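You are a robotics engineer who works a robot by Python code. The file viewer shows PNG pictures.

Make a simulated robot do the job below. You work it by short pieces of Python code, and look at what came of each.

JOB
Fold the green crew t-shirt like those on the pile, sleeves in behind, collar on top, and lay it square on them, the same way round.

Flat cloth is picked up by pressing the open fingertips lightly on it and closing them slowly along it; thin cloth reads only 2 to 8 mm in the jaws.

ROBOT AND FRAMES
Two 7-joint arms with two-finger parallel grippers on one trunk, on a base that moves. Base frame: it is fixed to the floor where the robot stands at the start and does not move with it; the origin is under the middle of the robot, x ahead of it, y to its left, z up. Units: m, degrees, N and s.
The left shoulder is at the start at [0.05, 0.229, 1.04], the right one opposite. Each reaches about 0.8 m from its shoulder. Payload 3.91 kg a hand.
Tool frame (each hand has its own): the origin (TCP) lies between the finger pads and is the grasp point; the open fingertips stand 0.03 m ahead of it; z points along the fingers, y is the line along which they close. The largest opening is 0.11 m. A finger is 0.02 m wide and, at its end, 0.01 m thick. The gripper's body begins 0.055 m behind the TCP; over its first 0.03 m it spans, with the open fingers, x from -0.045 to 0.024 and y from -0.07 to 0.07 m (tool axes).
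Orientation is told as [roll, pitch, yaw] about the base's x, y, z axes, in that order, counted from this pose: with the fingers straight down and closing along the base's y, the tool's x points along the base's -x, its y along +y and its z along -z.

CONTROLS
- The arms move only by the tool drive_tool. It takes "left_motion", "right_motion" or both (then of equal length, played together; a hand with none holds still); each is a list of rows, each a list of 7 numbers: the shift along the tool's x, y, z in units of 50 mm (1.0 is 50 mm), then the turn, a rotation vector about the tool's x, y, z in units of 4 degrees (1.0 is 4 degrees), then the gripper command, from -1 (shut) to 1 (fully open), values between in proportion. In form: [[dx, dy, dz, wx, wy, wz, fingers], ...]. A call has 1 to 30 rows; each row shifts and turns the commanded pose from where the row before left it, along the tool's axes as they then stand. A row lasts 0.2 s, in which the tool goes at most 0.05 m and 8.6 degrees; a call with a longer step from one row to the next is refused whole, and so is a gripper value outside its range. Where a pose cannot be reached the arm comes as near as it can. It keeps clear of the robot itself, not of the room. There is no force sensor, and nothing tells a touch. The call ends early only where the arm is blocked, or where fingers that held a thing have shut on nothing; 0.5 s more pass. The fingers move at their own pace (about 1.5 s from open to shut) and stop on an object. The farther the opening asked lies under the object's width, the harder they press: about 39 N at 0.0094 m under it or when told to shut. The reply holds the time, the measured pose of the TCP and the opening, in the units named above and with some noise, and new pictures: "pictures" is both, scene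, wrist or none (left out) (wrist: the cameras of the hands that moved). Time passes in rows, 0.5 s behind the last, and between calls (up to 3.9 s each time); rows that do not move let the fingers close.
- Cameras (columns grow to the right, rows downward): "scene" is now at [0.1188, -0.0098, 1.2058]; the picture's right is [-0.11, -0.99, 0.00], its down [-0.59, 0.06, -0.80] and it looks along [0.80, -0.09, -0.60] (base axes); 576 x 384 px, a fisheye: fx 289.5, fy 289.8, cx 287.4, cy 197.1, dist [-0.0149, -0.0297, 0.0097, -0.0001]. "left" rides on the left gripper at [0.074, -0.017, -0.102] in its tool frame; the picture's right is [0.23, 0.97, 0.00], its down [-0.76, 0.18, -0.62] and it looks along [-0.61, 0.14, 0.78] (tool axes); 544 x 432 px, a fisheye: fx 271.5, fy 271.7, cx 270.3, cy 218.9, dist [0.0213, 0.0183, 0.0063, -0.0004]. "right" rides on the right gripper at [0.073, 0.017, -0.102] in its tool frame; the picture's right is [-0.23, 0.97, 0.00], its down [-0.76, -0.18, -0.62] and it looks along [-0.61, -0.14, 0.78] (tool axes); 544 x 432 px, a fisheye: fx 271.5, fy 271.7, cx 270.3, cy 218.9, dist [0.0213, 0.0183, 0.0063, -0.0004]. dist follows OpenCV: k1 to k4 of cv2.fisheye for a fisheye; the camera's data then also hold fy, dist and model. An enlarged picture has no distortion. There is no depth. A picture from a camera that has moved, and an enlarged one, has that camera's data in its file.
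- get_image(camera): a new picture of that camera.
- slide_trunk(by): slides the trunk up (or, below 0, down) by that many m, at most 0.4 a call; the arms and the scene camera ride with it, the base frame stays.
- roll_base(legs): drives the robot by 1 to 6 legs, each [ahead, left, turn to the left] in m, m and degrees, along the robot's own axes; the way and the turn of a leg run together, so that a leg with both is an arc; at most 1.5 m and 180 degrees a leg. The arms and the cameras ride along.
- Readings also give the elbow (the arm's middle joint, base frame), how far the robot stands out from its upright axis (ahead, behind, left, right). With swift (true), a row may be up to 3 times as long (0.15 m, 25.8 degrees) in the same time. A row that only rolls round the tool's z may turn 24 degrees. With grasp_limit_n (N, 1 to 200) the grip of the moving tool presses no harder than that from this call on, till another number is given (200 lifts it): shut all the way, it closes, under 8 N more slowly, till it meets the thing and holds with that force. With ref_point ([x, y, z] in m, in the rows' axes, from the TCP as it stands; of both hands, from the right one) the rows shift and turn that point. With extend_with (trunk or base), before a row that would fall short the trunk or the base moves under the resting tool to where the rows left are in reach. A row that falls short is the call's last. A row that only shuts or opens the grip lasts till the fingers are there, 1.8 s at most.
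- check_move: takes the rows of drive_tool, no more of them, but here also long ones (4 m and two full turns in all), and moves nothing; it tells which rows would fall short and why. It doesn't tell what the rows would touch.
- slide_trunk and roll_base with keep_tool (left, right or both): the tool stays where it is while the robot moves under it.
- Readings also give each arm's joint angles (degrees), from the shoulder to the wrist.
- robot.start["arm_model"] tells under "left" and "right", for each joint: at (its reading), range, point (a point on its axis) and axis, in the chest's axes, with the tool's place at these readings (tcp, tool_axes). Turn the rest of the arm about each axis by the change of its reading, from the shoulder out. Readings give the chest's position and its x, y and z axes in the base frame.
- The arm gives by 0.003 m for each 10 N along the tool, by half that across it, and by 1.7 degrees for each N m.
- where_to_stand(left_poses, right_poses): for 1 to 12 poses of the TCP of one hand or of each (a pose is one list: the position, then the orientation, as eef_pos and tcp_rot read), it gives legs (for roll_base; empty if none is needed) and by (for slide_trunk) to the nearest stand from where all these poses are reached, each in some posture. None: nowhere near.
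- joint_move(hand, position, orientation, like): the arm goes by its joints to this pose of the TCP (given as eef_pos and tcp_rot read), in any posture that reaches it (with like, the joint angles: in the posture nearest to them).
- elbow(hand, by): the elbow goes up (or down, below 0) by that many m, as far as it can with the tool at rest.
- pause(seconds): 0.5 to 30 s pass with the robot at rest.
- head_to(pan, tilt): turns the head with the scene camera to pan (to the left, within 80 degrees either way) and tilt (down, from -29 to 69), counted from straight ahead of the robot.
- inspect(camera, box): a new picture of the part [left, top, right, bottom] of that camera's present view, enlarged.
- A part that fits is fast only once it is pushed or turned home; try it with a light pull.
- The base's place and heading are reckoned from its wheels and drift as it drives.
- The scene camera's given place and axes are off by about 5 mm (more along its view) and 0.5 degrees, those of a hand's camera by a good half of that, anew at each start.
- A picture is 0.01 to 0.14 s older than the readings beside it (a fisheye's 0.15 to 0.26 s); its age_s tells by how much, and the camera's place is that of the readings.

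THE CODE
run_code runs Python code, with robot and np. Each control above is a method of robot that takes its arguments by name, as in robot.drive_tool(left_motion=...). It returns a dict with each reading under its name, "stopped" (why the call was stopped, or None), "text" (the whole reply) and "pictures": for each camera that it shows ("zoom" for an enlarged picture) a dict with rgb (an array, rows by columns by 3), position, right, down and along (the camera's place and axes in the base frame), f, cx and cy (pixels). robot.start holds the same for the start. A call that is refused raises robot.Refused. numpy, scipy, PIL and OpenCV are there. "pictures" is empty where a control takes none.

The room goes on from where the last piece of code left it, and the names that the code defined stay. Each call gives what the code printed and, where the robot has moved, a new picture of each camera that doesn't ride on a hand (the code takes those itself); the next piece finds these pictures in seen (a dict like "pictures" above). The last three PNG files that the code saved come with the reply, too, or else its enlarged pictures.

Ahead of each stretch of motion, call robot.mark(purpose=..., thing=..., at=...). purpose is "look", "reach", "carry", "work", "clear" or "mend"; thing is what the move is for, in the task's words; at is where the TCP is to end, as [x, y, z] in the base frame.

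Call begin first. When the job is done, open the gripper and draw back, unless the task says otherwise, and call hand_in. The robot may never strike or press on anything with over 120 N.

Request:
begin()

```text
The code runs in /workdir/runs/start0.
time: 0.0
left_eef_pos: [0.4106, 0.0712, 1.1155]
left_tcp_rot: [0.0, -0.2, 0.4]
left_opening: 0.1098
left_joint angles: [135.9, 21.6, -103.5, 85.8, 131.6, -98.2, 62.5]
left_elbow: [0.2589, 0.3248, 1.2488]
right_eef_pos: [0.3499, -0.2254, 1.0456]
right_tcp_rot: [0.1, -0.4, 0.2]
right_opening: 0.1098
right_joint angles: [138.4, 54.8, -108.3, 116.1, -56.4, 98.0, -120.9]
right_elbow: [0.1839, -0.4709, 1.181]
trunk travel left (down, up): [-0.26, 0.243]
robot x, y, heading: [-0.0007, 0.0006, -0.1]
stands out: [0.46, 0.3, 0.39, 0.54]
chest position: [-0.0, 0.0001, 1.0402]
chest axes: [[1.0, 0.0, 0.0], [0.0, 1.0, 0.0], [0.0, 0.0, 1.0]]
head pan, tilt: [-6.2, 36.6]
at 0 s; pictures: scene
```

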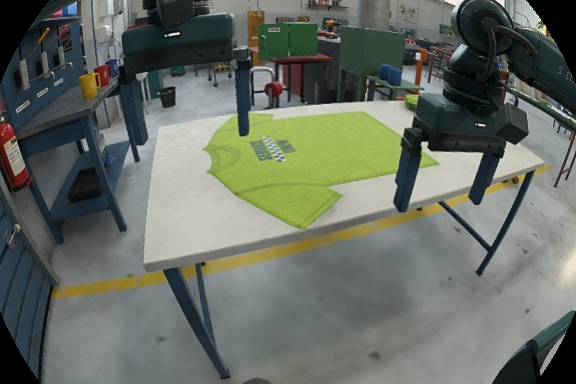

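```python
from PIL import Image
print(robot.start.keys())
for k,v in robot.start.items():
    if k not in('pictures','text'): print(k,v)
p=robot.start['pictures']['scene']
print({k:v for k,v in p.items() if k!='rgb'})
for c in ['left','right']:
    r=robot.get_image(camera=c)
    pp=r['pictures'][c]
    print({k:v for k,v in pp.items() if k!='rgb'})
    Image.fromarray(pp['rgb']).resize((1088,864),Image.LANCZOS).save(c+'.png')
Image.fromarray(p['rgb']).resize((1440,960),Image.LANCZOS).save('s.png')
```

```text
dict_keys(['stopped', 'text', 'time', 'left_eef_pos', 'left_tcp_rot', 'left_opening', 'left_joint angles', 'left_elbow', 'right_eef_pos', 'right_tcp_rot', 'right_opening', 'right_joint angles', 'right_elbow', 'trunk travel left (down, up)', 'robot x, y, heading', 'stands out', 'chest position', 'chest axes', 'head pan, tilt', 'pictures', 'arm_model'])
stopped None
time 0.0
left_eef_pos [0.4106, 0.0712, 1.1155]
left_tcp_rot [0.0, -0.2, 0.4]
left_opening 0.1098
left_joint angles [135.9, 21.6, -103.5, 85.8, 131.6, -98.2, 62.5]
left_elbow [0.2589, 0.3248, 1.2488]
right_eef_pos [0.3499, -0.2254, 1.0456]
right_tcp_rot [0.1, -0.4, 0.2]
right_opening 0.1098
right_joint angles [138.4, 54.8, -108.3, 116.1, -56.4, 98.0, -120.9]
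right_elbow [0.1839, -0.4709, 1.181]
trunk travel left (down, up) [-0.26, 0.243]
robot x, y, heading [-0.0007, 0.0006, -0.1]
stands out [0.46, 0.3, 0.39, 0.54]
chest position [-0.0, 0.0001, 1.0402]
chest axes [[1.0, 0.0, 0.0], [0.0, 1.0, 0.0], [0.0, 0.0, 1.0]]
head pan, tilt [-6.2, 36.6]
arm_model {'left': {'at': [135.88, 21.58, -103.46, 85.77, 131.56, -98.21, 62.5], 'range': [[-66.0, 170.0], [-23.0, 147.0], [-147.0, 147.0], [2.0, 144.0], [-164.0, 164.0], [-115.0, 115.0], [-172.0, 172.0]], 'point': [[0.05, 0.1646, 0.0], [0.05, 0.229, 0.0], [0.1102, 0.2632, 0.0621], [0.259, 0.325, 0.2088], [0.3157, 0.2497, 0.2358], [0.4102, 0.0712, 0.2651], [0.4103, 0.0712, 0.2101]], 'axis': [[0.0, -1.0, 0.0], [-0.7179, 0.0, 0.6962], [-0.6474, -0.3679, -0.6675], [0.6385, 0.2165, -0.7385], [-0.4629, 0.8747, -0.1438], [-0.8837, -0.4681, -0.003], [-0.0031, -0.0005, 1.0]], 'slides': [False, False, False, False, False, False, False], 'tcp': [0.4108, 0.0713, 0.0751], 'tool_axes': [[-1.0, -0.0071, -0.0031], [-0.0071, 1.0, 0.0004], [0.0031, 0.0005, -1.0]]}, 'right': {'at': [138.39, 54.78, -108.33, 116.1, -56.44, 97.96, -120.93], 'range': [[-66.0, 170.0], [-23.0, 147.0], [-147.0, 147.0], [2.0, 144.0], [-164.0, 164.0], [-115.0, 115.0], [-172.0, 172.0]], 'point': [[0.05, -0.1646, 0.0], [0.05, -0.229, 0.0], [0.0856, -0.305, 0.0401], [0.1837, -0.4713, 0.1411], [0.2457, -0.3995, 0.1659], [0.3487, -0.2259, 0.1952], [0.3491, -0.2257, 0.1402]], 'axis': [[0.0, -1.0, 0.0], [0.7477, 0.0, -0.664], [0.383, -0.8169, 0.4312], [-0.5392, 0.1814, 0.8224], [0.5052, 0.851, 0.1435], [-0.8596, 0.511, -0.0041], [0.0061, 0.0022, -1.0]], 'slides': [False, False, False, False, False, False, False], 'tcp': [0.3499, -0.2254, 0.0052], 'tool_axes': [[-1.0, -0.0036, -0.0061], [-0.0036, 1.0, 0.0022], [0.0061, 0.0022, -1.0]]}}
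{'position': array([ 0.1188, -0.0098,  1.2058]), 'right': array([-0.1087, -0.9941,  0.    ]), 'down': array([-0.5924,  0.0648, -0.803 ]), 'along': array([ 0.7983, -0.0873, -0.5959]), 'f': 289.5, 'cx': 287.4, 'cy': 197.1, 'fy': 289.8, 'dist': array([-0.0149, -0.0297,  0.0097, -0.0001]), 'model': 'fisheye', 'age_s': 0.226}
{'position': array([0.3365, 0.0527, 1.218 ]), 'right': array([-2.333e-01,  9.724e-01, -7.000e-04]), 'down': array([0.758 , 0.1823, 0.6262]), 'along': array([ 0.6091,  0.1456, -0.7796]), 'f': 271.5, 'cx': 270.3, 'cy': 218.9, 'fy': 271.7, 'dist': array([ 0.0213,  0.0183,  0.0063, -0.0004]), 'model': 'fisheye', 'age_s': 0.23}
{'position': array([ 0.2755, -0.2086,  1.1461]), 'right': array([0.2246, 0.9745, 0.0034]), 'down': array([ 0.7578, -0.1768,  0.628 ]), 'along': array([ 0.6126, -0.1385, -0.7782]), 'f': 271.5, 'cx': 270.3, 'cy': 218.9, 'fy': 271.7, 'dist': array([ 0.0213,  0.0183,  0.0063, -0.0004]), 'model': 'fisheye', 'age_s': 0.203}
at 0 s; pictures: left.png, right.png, s.png
```

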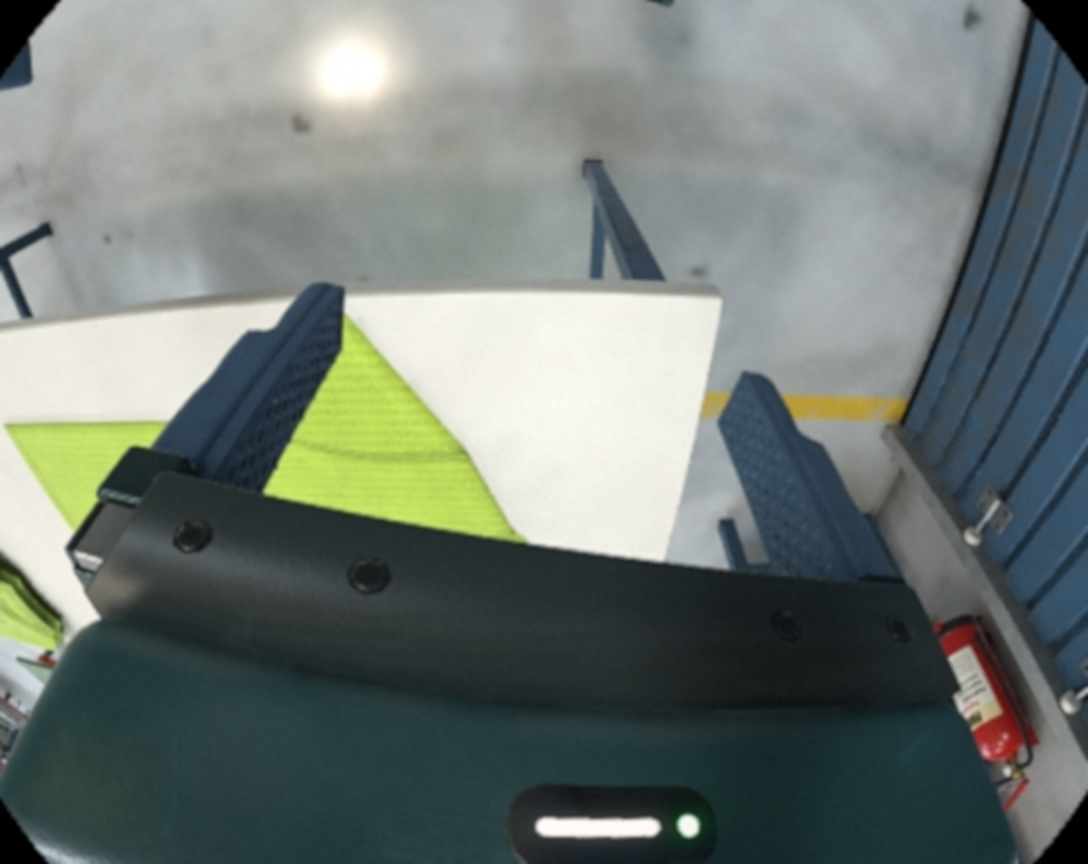

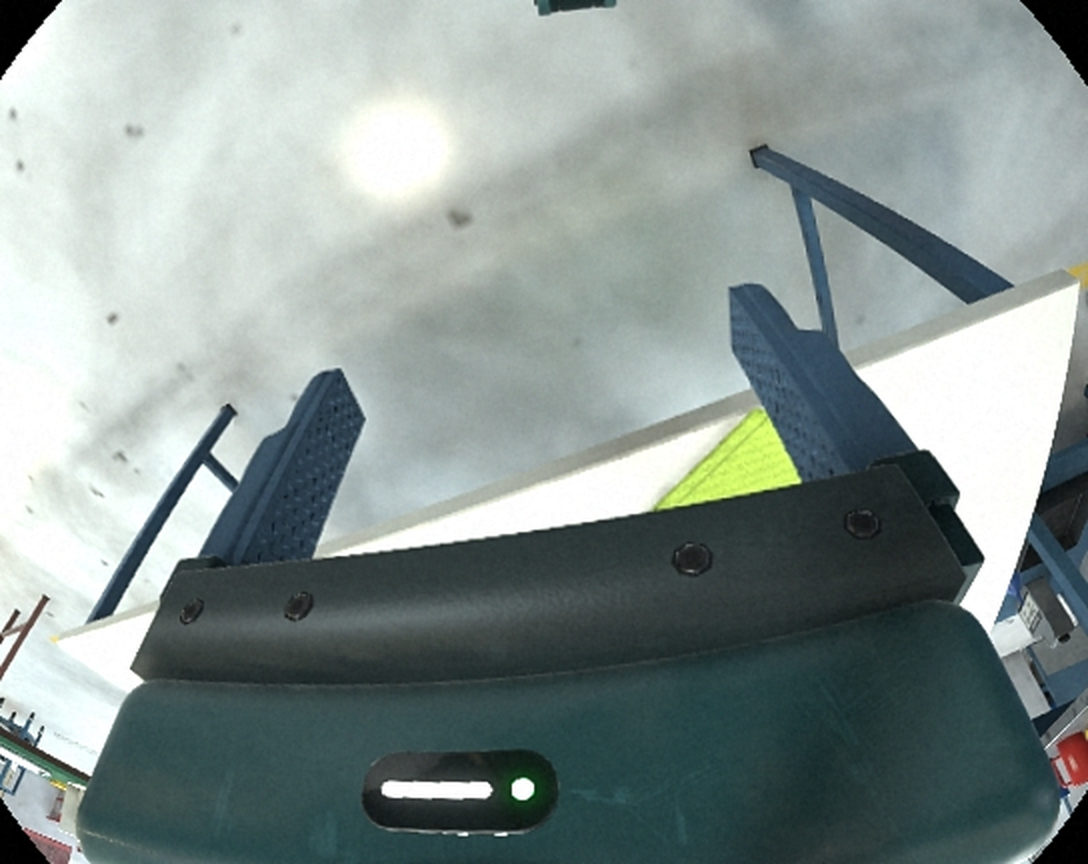

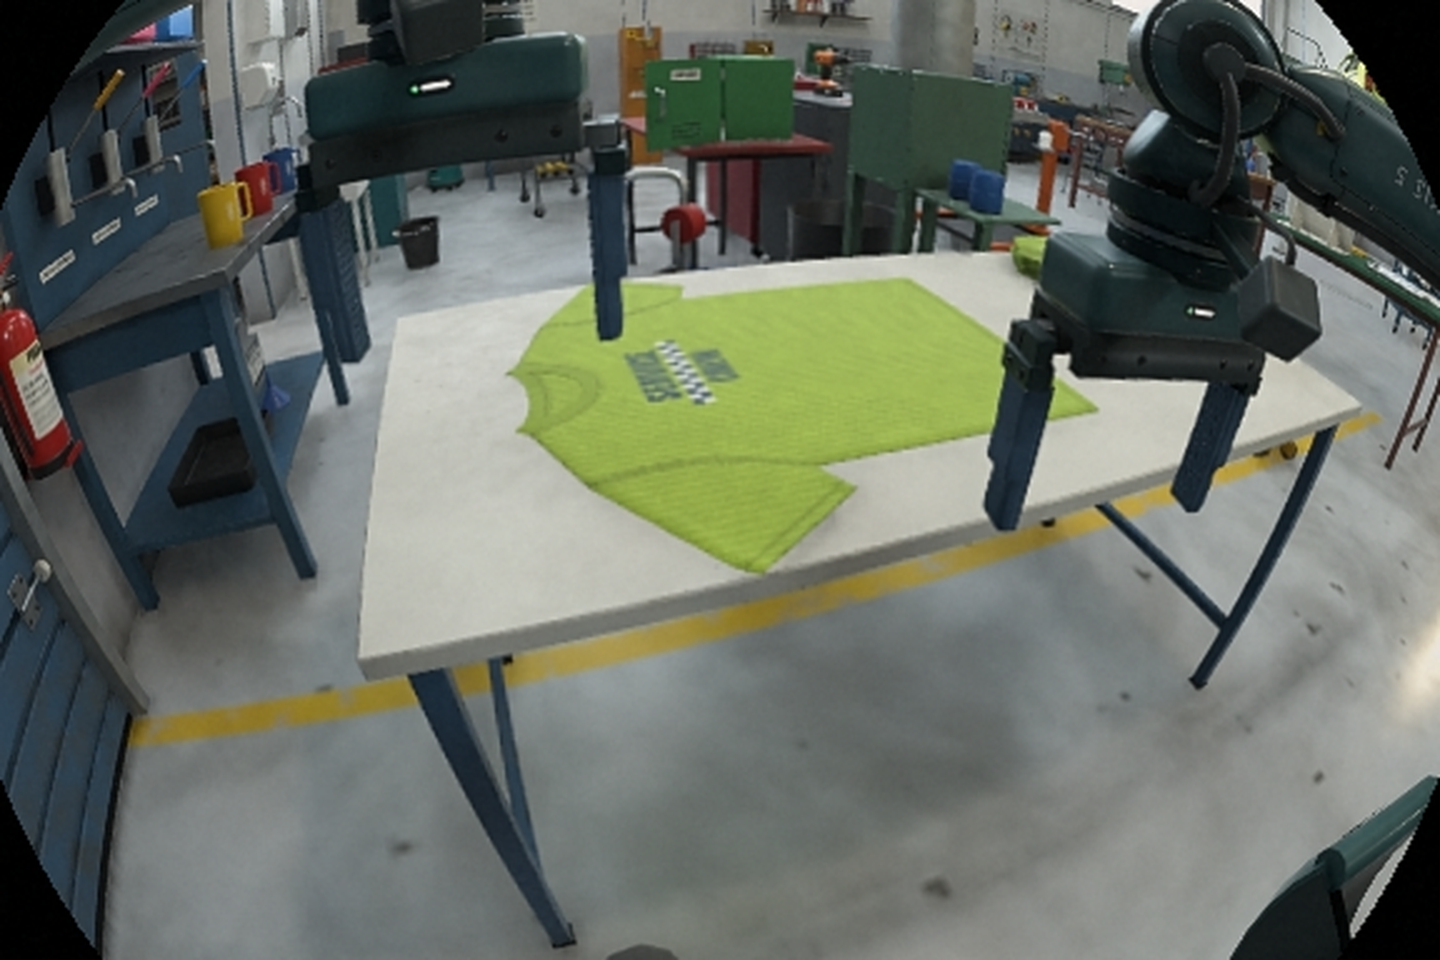

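```python
import cv2
from scipy.spatial.transform import Rotation as Rot
def ray(p,u,v):
    x=(u-p['cx'])/p['f']; y=(v-p['cy'])/p.get('fy',p['f'])
    if p.get('model')=='fisheye':
        td=np.hypot(x,y); k=p['dist']; t=td
        for _ in range(20):
            f=t*(1+k[0]*t**2+k[1]*t**4+k[2]*t**6+k[3]*t**8)-td
            df=1+3*k[0]*t**2+5*k[1]*t**4+7*k[2]*t**6+9*k[3]*t**8
            t-=f/df
        s=np.sin(t)/max(td,1e-9); d=np.array([x*s,y*s,np.cos(t)])
    else:
        d=np.array([x,y,1.]); d/=np.linalg.norm(d)
    return d[0]*np.array(p['right'])+d[1]*np.array(p['down'])+d[2]*np.array(p['along'])
def proj(p,P):
    P=np.asarray(P,float); d=P-np.array(p['position'])
    x=d@np.array(p['right']); y=d@np.array(p['down']); z=d@np.array(p['along'])
    if p.get('model')=='fisheye':
        r=np.hypot(x,y); t=np.arctan2(r,z); k=p['dist']
        td=t*(1+k[0]*t**2+k[1]*t**4+k[2]*t**6+k[3]*t**8); s=td/np.maximum(r,1e-9)
        return np.stack([p['cx']+p['f']*x*s,p['cy']+p.get('fy',p['f'])*y*s],-1)
    return np.stack([p['cx']+p['f']*x/z,p['cy']+p.get('fy',p['f'])*y/z],-1)
def onz(p,u,v,z):
    d=ray(p,u,v); o=np.array(p['position']); return o+d*(z-o[2])/d[2]
def tri(obs):
    A=np.zeros((3,3)); b=np.zeros(3)
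    for p,u,v in obs:
        d=ray(p,u,v); M=np.eye(3)-np.outer(d,d); A+=M; b+=M@np.array(p['position'])
    X=np.linalg.solve(A,b)
    return X,[np.round(proj(p,X)-[u,v],1) for p,u,v in obs]
def topview(p,z,x0,x1,y0,y1,res=0.001,grid=0.1):
    xs=np.arange(x1,x0,-res); ys=np.arange(y1,y0,-res)
    X,Y=np.meshgrid(xs,ys,indexing='ij'); P=np.stack([X,Y,np.full_like(X,z)],-1)
    uv=proj(p,P).astype(np.float32)
    im=cv2.remap(np.ascontiguousarray(p['rgb']),uv[...,0],uv[...,1],cv2.INTER_CUBIC)
    if grid:
        ov=im.copy()
        for x in np.arange(np.ceil(x0/grid)*grid,x1,grid):
            r=int(round((x1-x)/res)); cv2.line(ov,(0,r),(im.shape[1],r),(255,0,0),1); cv2.putText(im,'%.2f'%x,(2,r-2),0,0.45,(255,0,0),1);cv2.putText(ov,'%.2f'%x,(2,r-2),0,0.45,(255,0,0),1)
        for y in np.arange(np.ceil(y0/grid)*grid,y1,grid):
            c=int(round((y1-y)/res)); cv2.line(ov,(c,0),(c,im.shape[0]),(255,0,0),1); cv2.putText(im,'%.2f'%y,(c+2,12),0,0.45,(255,0,0),1);cv2.putText(ov,'%.2f'%y,(c+2,12),0,0.45,(255,0,0),1)
        im=cv2.addWeighted(im,0.7,ov,0.3,0)
    return im
def save(im,name,s=1):
    I=Image.fromarray(im)
    if s!=1: I=I.resize((int(I.width*s),int(I.height*s)),Image.LANCZOS)
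    I.save(name)
S0=robot.start['pictures']['scene']
L0=robot.get_image(camera='left')['pictures']['left']; R0=robot.get_image(camera='right')['pictures']['right']
def h(u,s): return (u+0.5)/s-0.5
print('table corner',tri([(S0,h(359,2.5),h(660,2.5)),(L0,h(721,2),h(296,2)),(R0,h(1080,2),h(282,2))]))
print('hem near',tri([(S0,h(1099,2.5),h(409,2.5)),(L0,h(6,2),h(424,2))]))
print('shoulder',tri([(S0,h(590,2.5),h(487,2.5)),(L0,h(466,2),h(452,2))]))
print('foot',tri([(S0,h(565,2.5),h(938,2.5)),(L0,h(593,2),h(163,2)),(R0,h(758,2),h(153,2))]))
z=robot.inspect(camera='scene',box=[380,70,476,134])
z=robot.inspect(camera='scene',box=[190,90,400,240])
```

```text
table corner (array([0.47659388, 0.23918417, 0.80228979]), [array([-1.9, -1.2]), array([-2.3,  0.4]), array([-0.4, -1.8])])
hem near (array([ 0.82345191, -0.60062899,  0.78325233]), [array([ 0.6, -1. ]), array([ 1.2, -0.8])])
shoulder (array([0.7210596 , 0.05932976, 0.77451791]), [array([-0.8,  0.3]), array([-1. ,  0.1])])
foot (array([5.22336774e-01, 2.07484672e-01, 4.07396407e-04]), [array([-0.4, -0.2]), array([-1.1,  1.1]), array([ 0.3, -1.6])])
at 0 s; pictures: 006_zoom.png, 007_zoom.png
```

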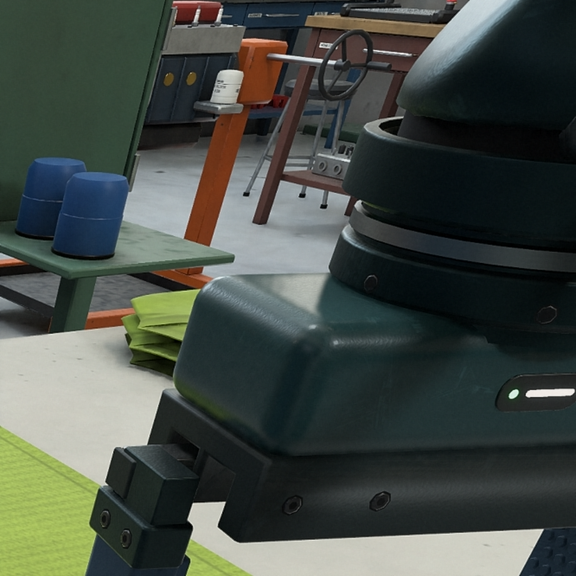

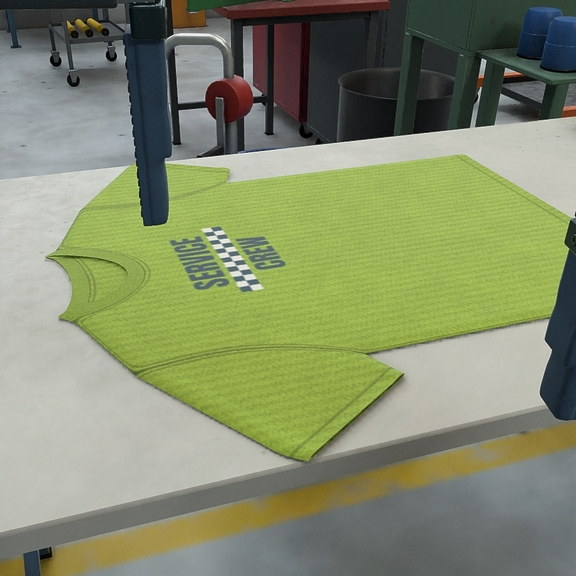

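```python
save(topview(S0,0.79,0.3,1.7,-1.5,0.5,res=0.0015),'top.png')
```

```text
at 0 s; pictures: top.png
```

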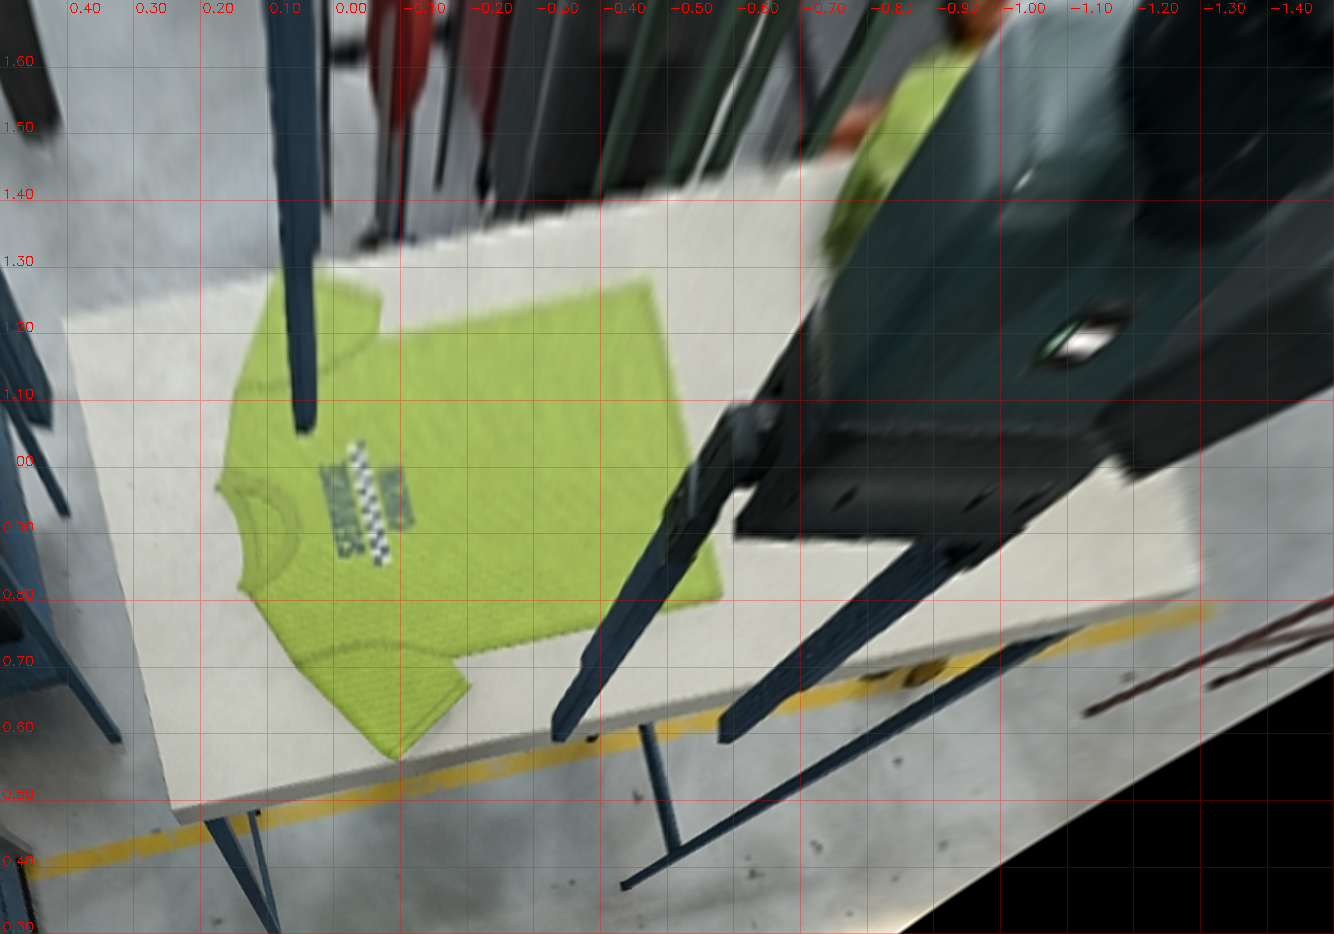

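```python
save(topview(R0,0.0,-0.6,1.6,-1.6,0.8,res=0.0025,grid=0.2),'floorR.png')
save(topview(L0,0.79,0.3,1.7,-1.5,0.5,res=0.0015),'topL.png')
print(tri([(S0,257,379),(R0,288,6),(L0,330,1)]))
for zz in (0.1,0.2,0.3,0.4): print(zz,onz(S0,257,379,zz),onz(R0,288,6,zz),onz(L0,330,1,zz))
```

```text
(array([ 0.25506453, -0.01898166,  0.84543204]), [array([ 25.9, -17.9]), array([151.3, -11.5]), array([-102.2,  -42. ])])
0.1 [0.46630859 0.06786746 0.1       ] [ 0.19812607 -0.1247981   0.1       ] [0.15706827 0.23526644 0.1       ]
0.2 [0.4348826  0.06084381 0.2       ] [ 0.20552249 -0.13280899  0.2       ] [0.17311762 0.2189367  0.2       ]
0.3 [0.40345661 0.05382017 0.3       ] [ 0.2129189  -0.14081988  0.3       ] [0.18916697 0.20260697 0.3       ]
0.4 [0.37203062 0.04679652 0.4       ] [ 0.22031532 -0.14883077  0.4       ] [0.20521632 0.18627723 0.4       ]
at 0 s; pictures: floorR.png, topL.png
```

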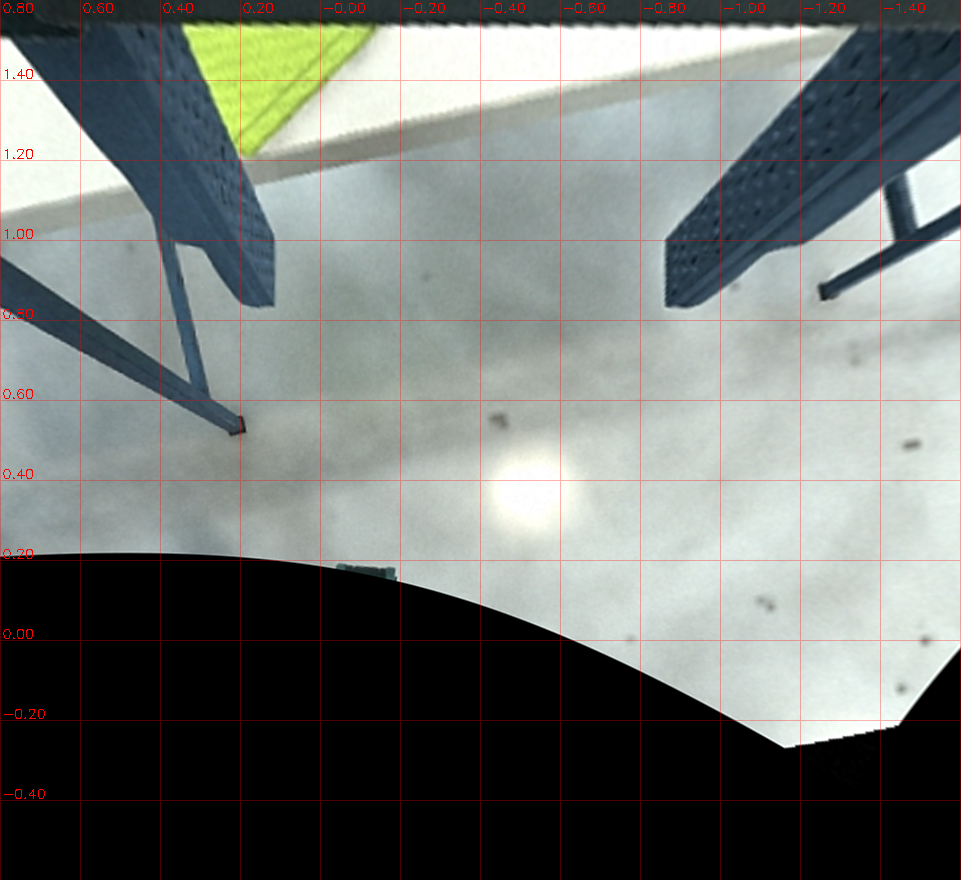

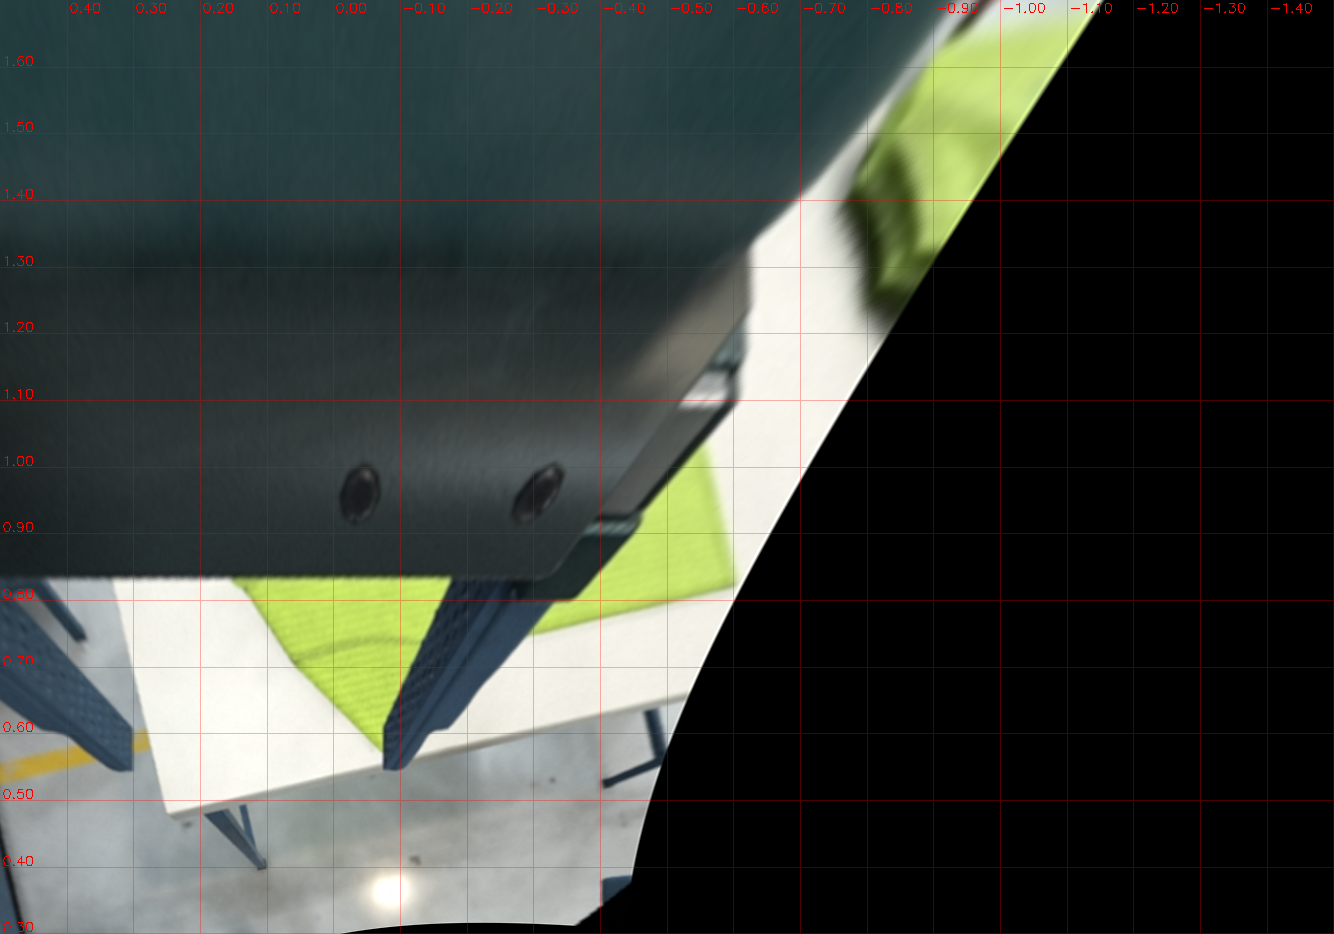

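```python
def st(r):
    for k in ['time','stopped','left_eef_pos','left_tcp_rot','left_opening','right_eef_pos','right_tcp_rot','right_opening','robot x, y, heading','chest position','left_elbow','right_elbow','left_joint angles','right_joint angles']:
        if k in r: print(k,r[k])
robot.mark(purpose="reach",thing="green crew t-shirt",at=[0.79,0.12,1.0])
r=robot.slide_trunk(by=0.2)
r=robot.roll_base(legs=[[0.30,-0.363,12.2]])
st(r); last=r
S1=r['pictures']['scene']
save(S1['rgb'],'s.png',2.5)
```

```text
time 7.1
stopped None
left_eef_pos [0.7245, -0.1687, 1.3155]
left_tcp_rot [0.0, -0.2, 12.5]
left_opening 0.1098
right_eef_pos [0.7273, -0.4712, 1.2452]
right_tcp_rot [0.1, -0.3, 12.4]
right_opening 0.1098
robot x, y, heading [0.3364, -0.3227, 12.3]
chest position [0.3378, -0.3245, 1.2401]
left_elbow [0.523, 0.048, 1.4489]
right_elbow [0.6169, -0.7462, 1.3809]
left_joint angles [135.9, 21.5, -103.4, 85.7, 131.6, -98.2, 62.5]
right_joint angles [138.3, 54.8, -108.2, 116.1, -56.5, 98.0, -120.9]
at 7 s; pictures: scene, s.png
```

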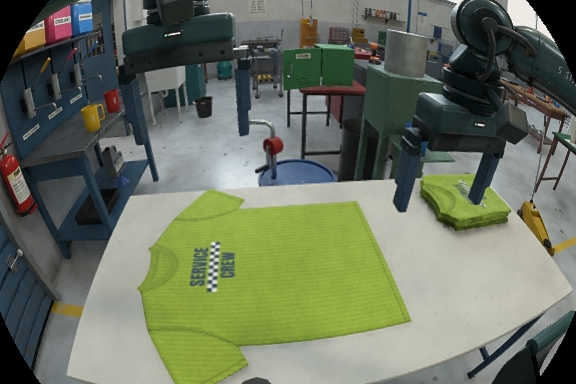

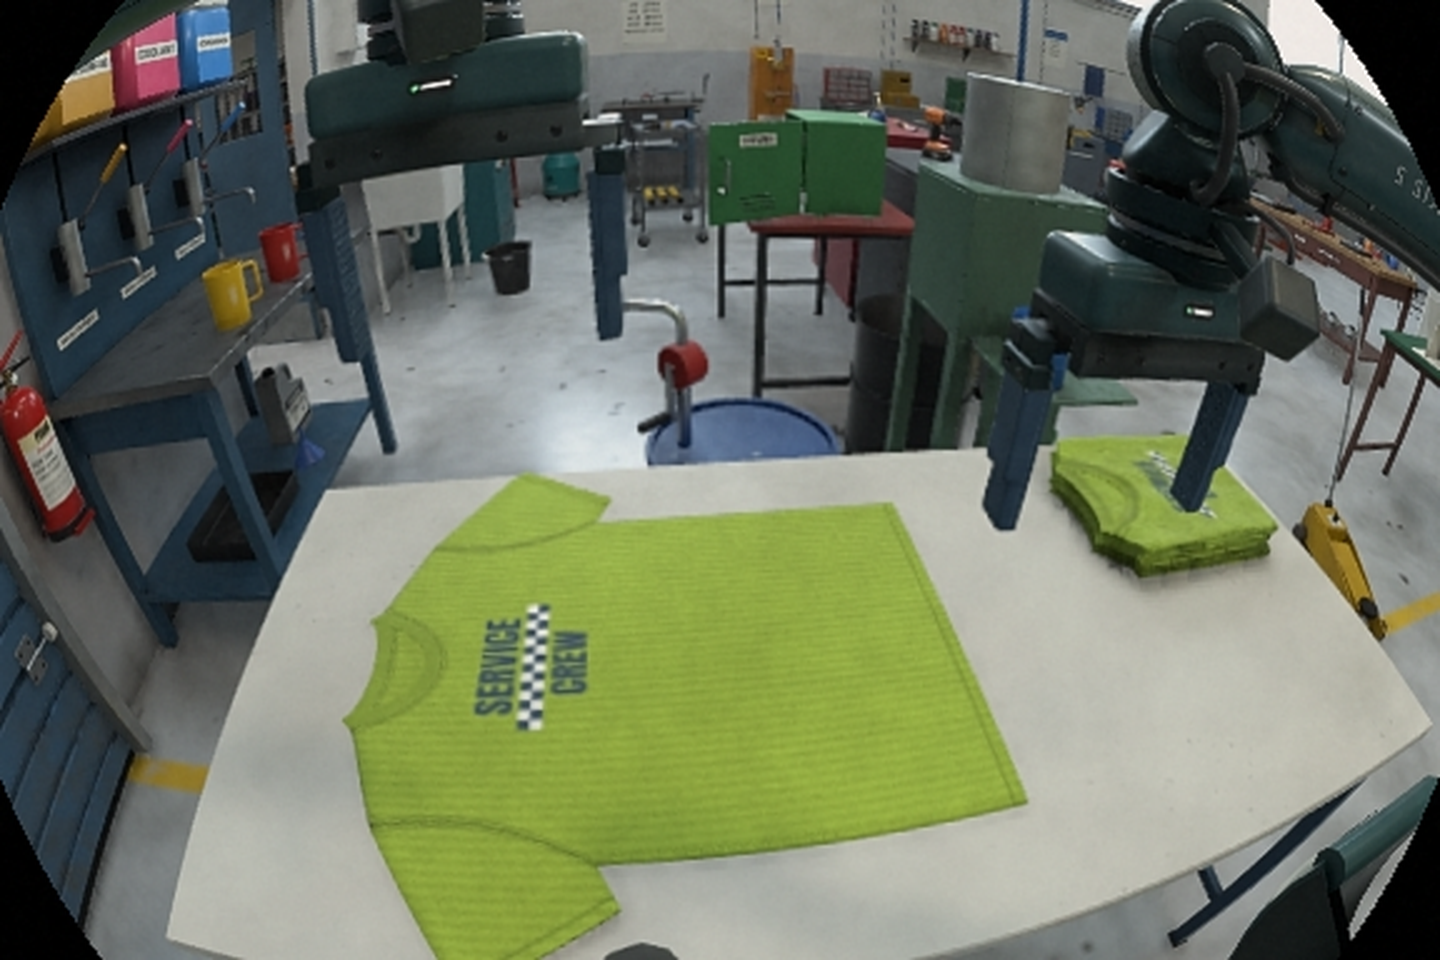

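```python
Z1=robot.inspect(camera='scene',box=[410,150,520,250])['pictures']['zoom']
save(Z1['rgb'],'z1.png',2)
Z2=robot.inspect(camera='scene',box=[125,225,245,345])['pictures']['zoom']
save(Z2['rgb'],'z2.png',2)
def f(a): return np.round(a,4)
pts={'hem near':((1099,409),(1027,802)),'hem far':((909,278),(892,503)),'collar near':((517,431),(343,720)),'collar far':((507,374),(372,621)),'shoulder near':((590,487),(371,825)),'sleeve near in':((856,487),(620,910)),'armpit near':((822,466),(598,866)),'table nl':((359,660),(166,938)),'table fl':((397,319),(325,490)),'table nr':((1363,406),(1434,728)),'far sleeve in':((683,287),(611,498))}
for k,(a,b) in pts.items():
    X,e=tri([(S0,h(a[0],2.5),h(a[1],2.5)),(S1,h(b[0],2.5),h(b[1],2.5))]); print(k,f(X),e)
save(topview(S1,0.79,0.4,1.7,-1.4,0.5,res=0.0015),'top.png')
```

```text
hem near [ 0.7999 -0.5786  0.7939] [array([-0.2, -0.1]), array([0.2, 0.1])]
hem far [ 1.2794 -0.4736  0.7909] [array([-0.5, -0.4]), array([0.6, 0.6])]
collar near [0.8158 0.1442 0.793 ] [array([-0.5, -0.4]), array([0.5, 0.5])]
collar far [0.9698 0.1786 0.7896] [array([-0.4, -0.3]), array([0.4, 0.4])]
shoulder near [0.7    0.0567 0.7923] [array([-0.8, -0.6]), array([0.7, 0.7])]
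sleeve near in [ 0.6671 -0.2028  0.7948] [array([-0.6, -0.4]), array([0.6, 0.6])]
armpit near [ 0.707  -0.1766  0.7951] [array([-0.9, -0.6]), array([0.9, 0.9])]
table nl [0.4849 0.2434 0.7918] [array([-1. , -0.8]), array([0.8, 0.7])]
table fl [1.2297 0.4133 0.7854] [array([-0.2, -0.2]), array([0.2, 0.2])]
table nr [ 0.8244 -1.3166  0.7859] [array([0.6, 0. ]), array([-0.6, -0.2])]
far sleeve in [ 1.2538 -0.0724  0.7891] [array([-0.3, -0.3]), array([0.3, 0.3])]
at 7 s; pictures: z1.png, z2.png, top.png
```

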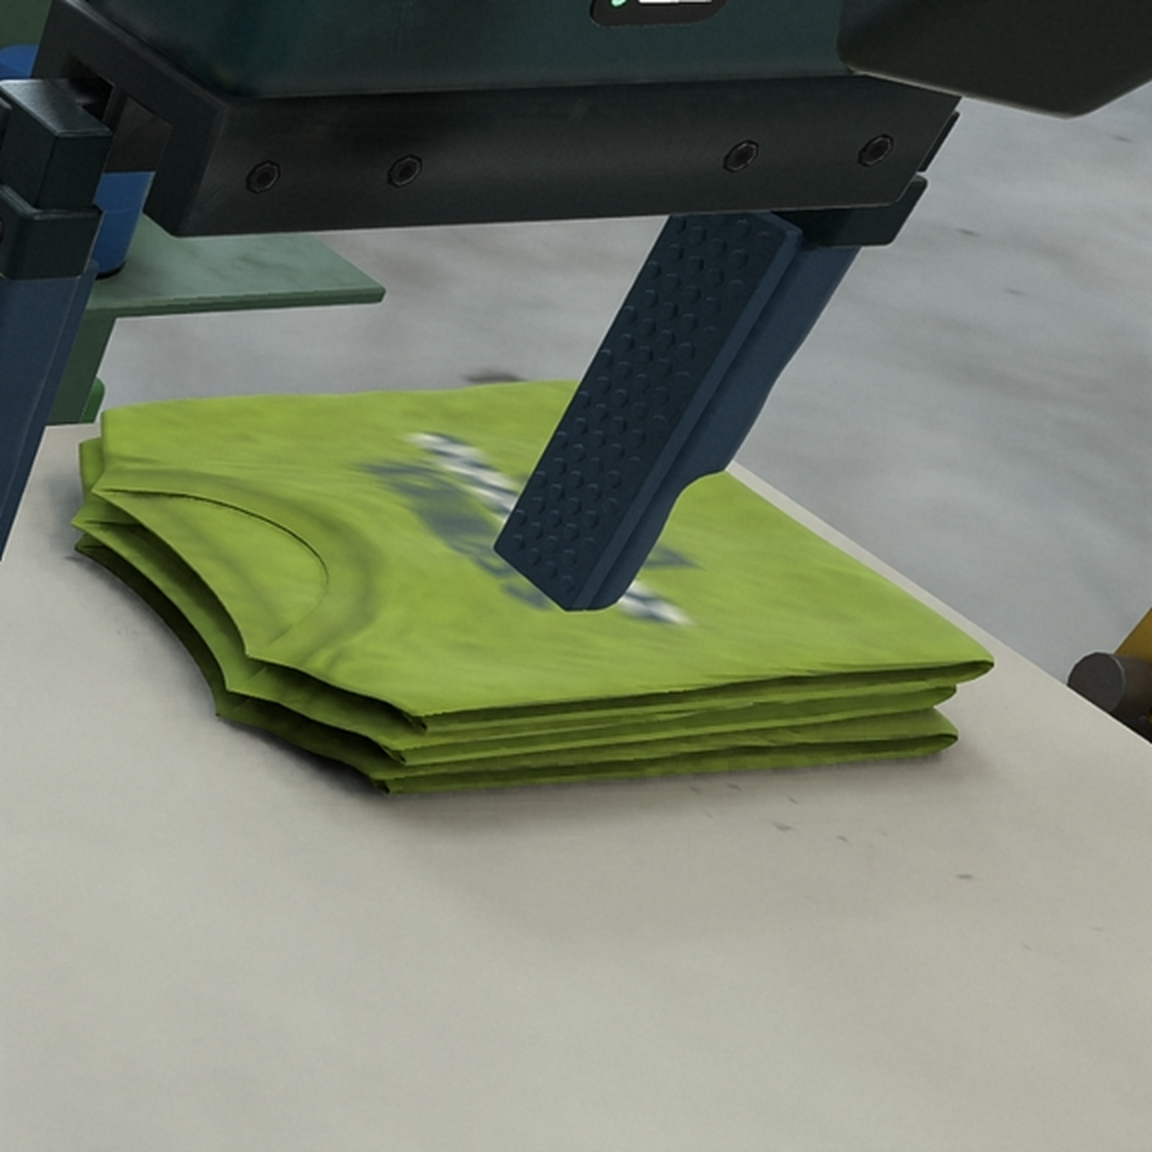

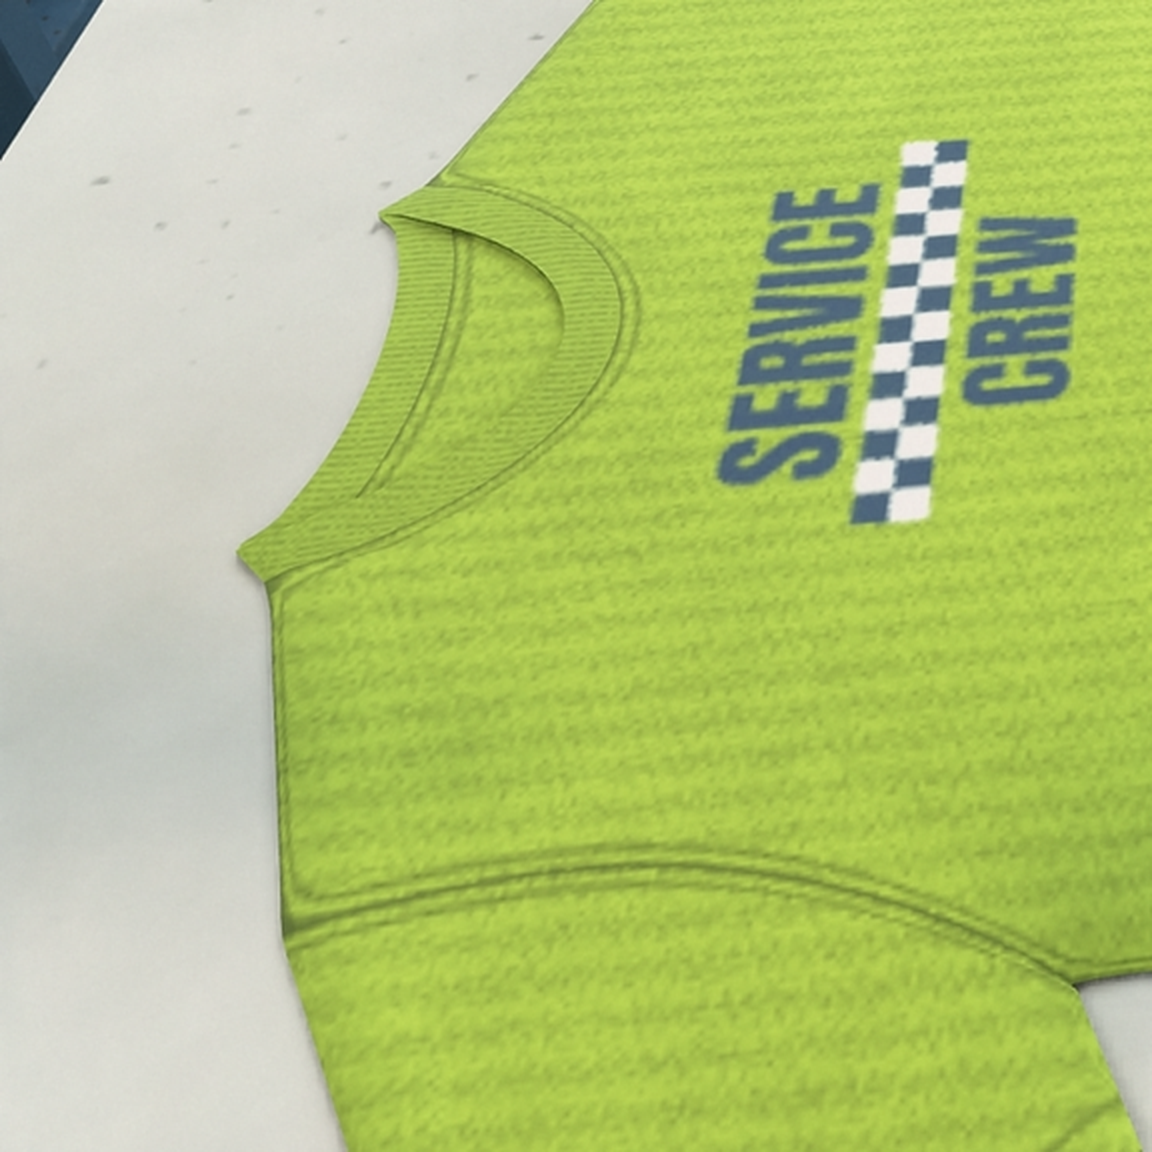

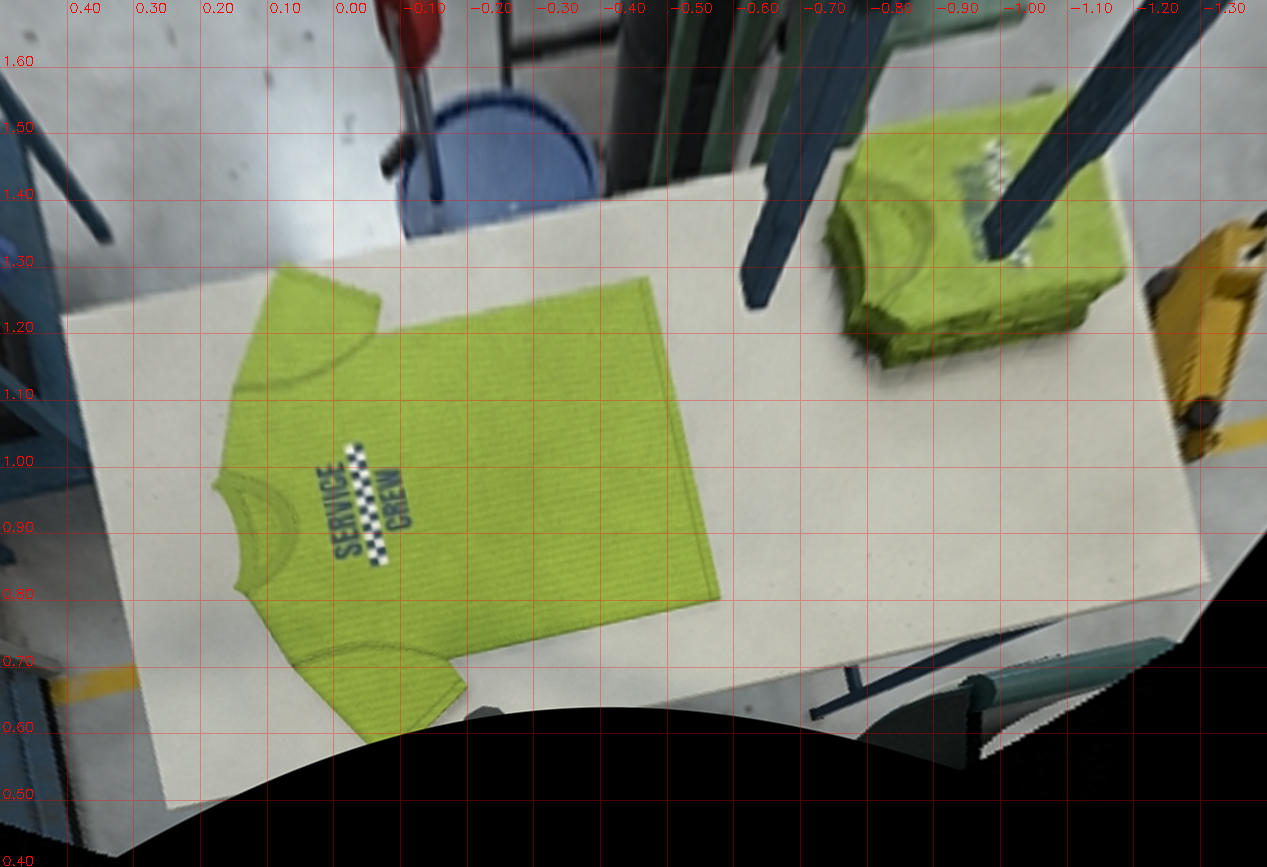

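```python
TH=np.radians(12.35); TO=np.array([0.485,0.245,0.0])
RT=Rot.from_euler('z',TH).as_matrix()
def T2B(p): return np.asarray(p,float)@RT.T+TO
def B2T(p): return (np.asarray(p,float)-TO)@RT
def camT(p):
    q=dict(p); q['position']=B2T(p['position'])
    for k in('right','down','along'): q[k]=np.array(p[k])@RT
    return q
ZT=0.789
z1=camT(Z1); s1=camT(S1); s0=camT(S0)
a=onz(z1,h(388,2),h(793,2),ZT); b=onz(z1,h(950,2),h(750,2),ZT+0.003)
print('bottom near corners',f(a),f(b))
for zz in (0.825,0.83,0.835,0.84):
    print(zz,[f(onz(z1,h(u,2),h(v,2),zz))[:2] for u,v in [(415,716),(993,660),(102,411),(248,655),(93,490),(690,622),(420,437)]])
for k,(a,b) in pts.items(): print(k,f(onz(s1,h(b[0],2.5),h(b[1],2.5),0.792)))
print('far shoulder',f(onz(s1,h(436,2.5),h(549,2.5),0.792)),'far tip',f(onz(s1,h(524,2.5),h(473,2.5),0.792)),'near tip',f(onz(s0,h(762,2.5),h(574,2.5),0.792)))
print('robot',f(B2T([0.3364,-0.3227,0])))
save(topview(z1,0.835,0.3,0.85,-1.65,-1.05,res=0.0006,grid=0.05),'pile.png')
save(topview(s1,0.792,-0.05,0.85,-1.1,0.0,res=0.001,grid=0.05),'top.png')
```

```text
bottom near corners [ 0.4162 -1.1876  0.789 ] [ 0.4104 -1.4823  0.792 ]
0.825 [array([ 0.4311, -1.1965]), array([ 0.4376, -1.5117]), array([ 0.7093, -1.1895]), array([ 0.4832, -1.1432]), array([ 0.6302, -1.1408]), array([ 0.4825, -1.3845]), array([ 0.6607, -1.3617])]
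0.83 [array([ 0.4261, -1.1908]), array([ 0.4325, -1.5033]), array([ 0.7019, -1.1838]), array([ 0.4778, -1.138 ]), array([ 0.6235, -1.1356]), array([ 0.477 , -1.3772]), array([ 0.6538, -1.3546])]
0.835 [array([ 0.4211, -1.1851]), array([ 0.4275, -1.4949]), array([ 0.6945, -1.1782]), array([ 0.4723, -1.1327]), array([ 0.6168, -1.1304]), array([ 0.4716, -1.3699]), array([ 0.6468, -1.3475])]
0.84 [array([ 0.4162, -1.1794]), array([ 0.4225, -1.4865]), array([ 0.6872, -1.1726]), array([ 0.4669, -1.1275]), array([ 0.6101, -1.1252]), array([ 0.4662, -1.3626]), array([ 0.6399, -1.3403])]
hem near [ 0.1329 -0.8726  0.792 ]
hem far [ 0.6244 -0.87    0.792 ]
collar near [ 0.3039 -0.1667  0.792 ]
collar far [ 0.4588 -0.1681  0.792 ]
shoulder near [ 0.1718 -0.2274  0.792 ]
sleeve near in [ 0.0847 -0.4748  0.792 ]
armpit near [ 0.1304 -0.4569  0.792 ]
table nl [0.001  0.0015 0.792 ]
table fl [0.7553 0.001  0.792 ]
table nr [-0.0065 -1.5913  0.792 ]
far sleeve in [ 0.6813 -0.4736  0.792 ]
far shoulder [ 0.5923 -0.2309  0.792 ] far tip [ 0.7599 -0.3387  0.792 ] near tip [-0.0024 -0.3463  0.792 ]
robot [-0.2666 -0.5228  0.    ]
at 7 s; pictures: pile.png, top.png
```

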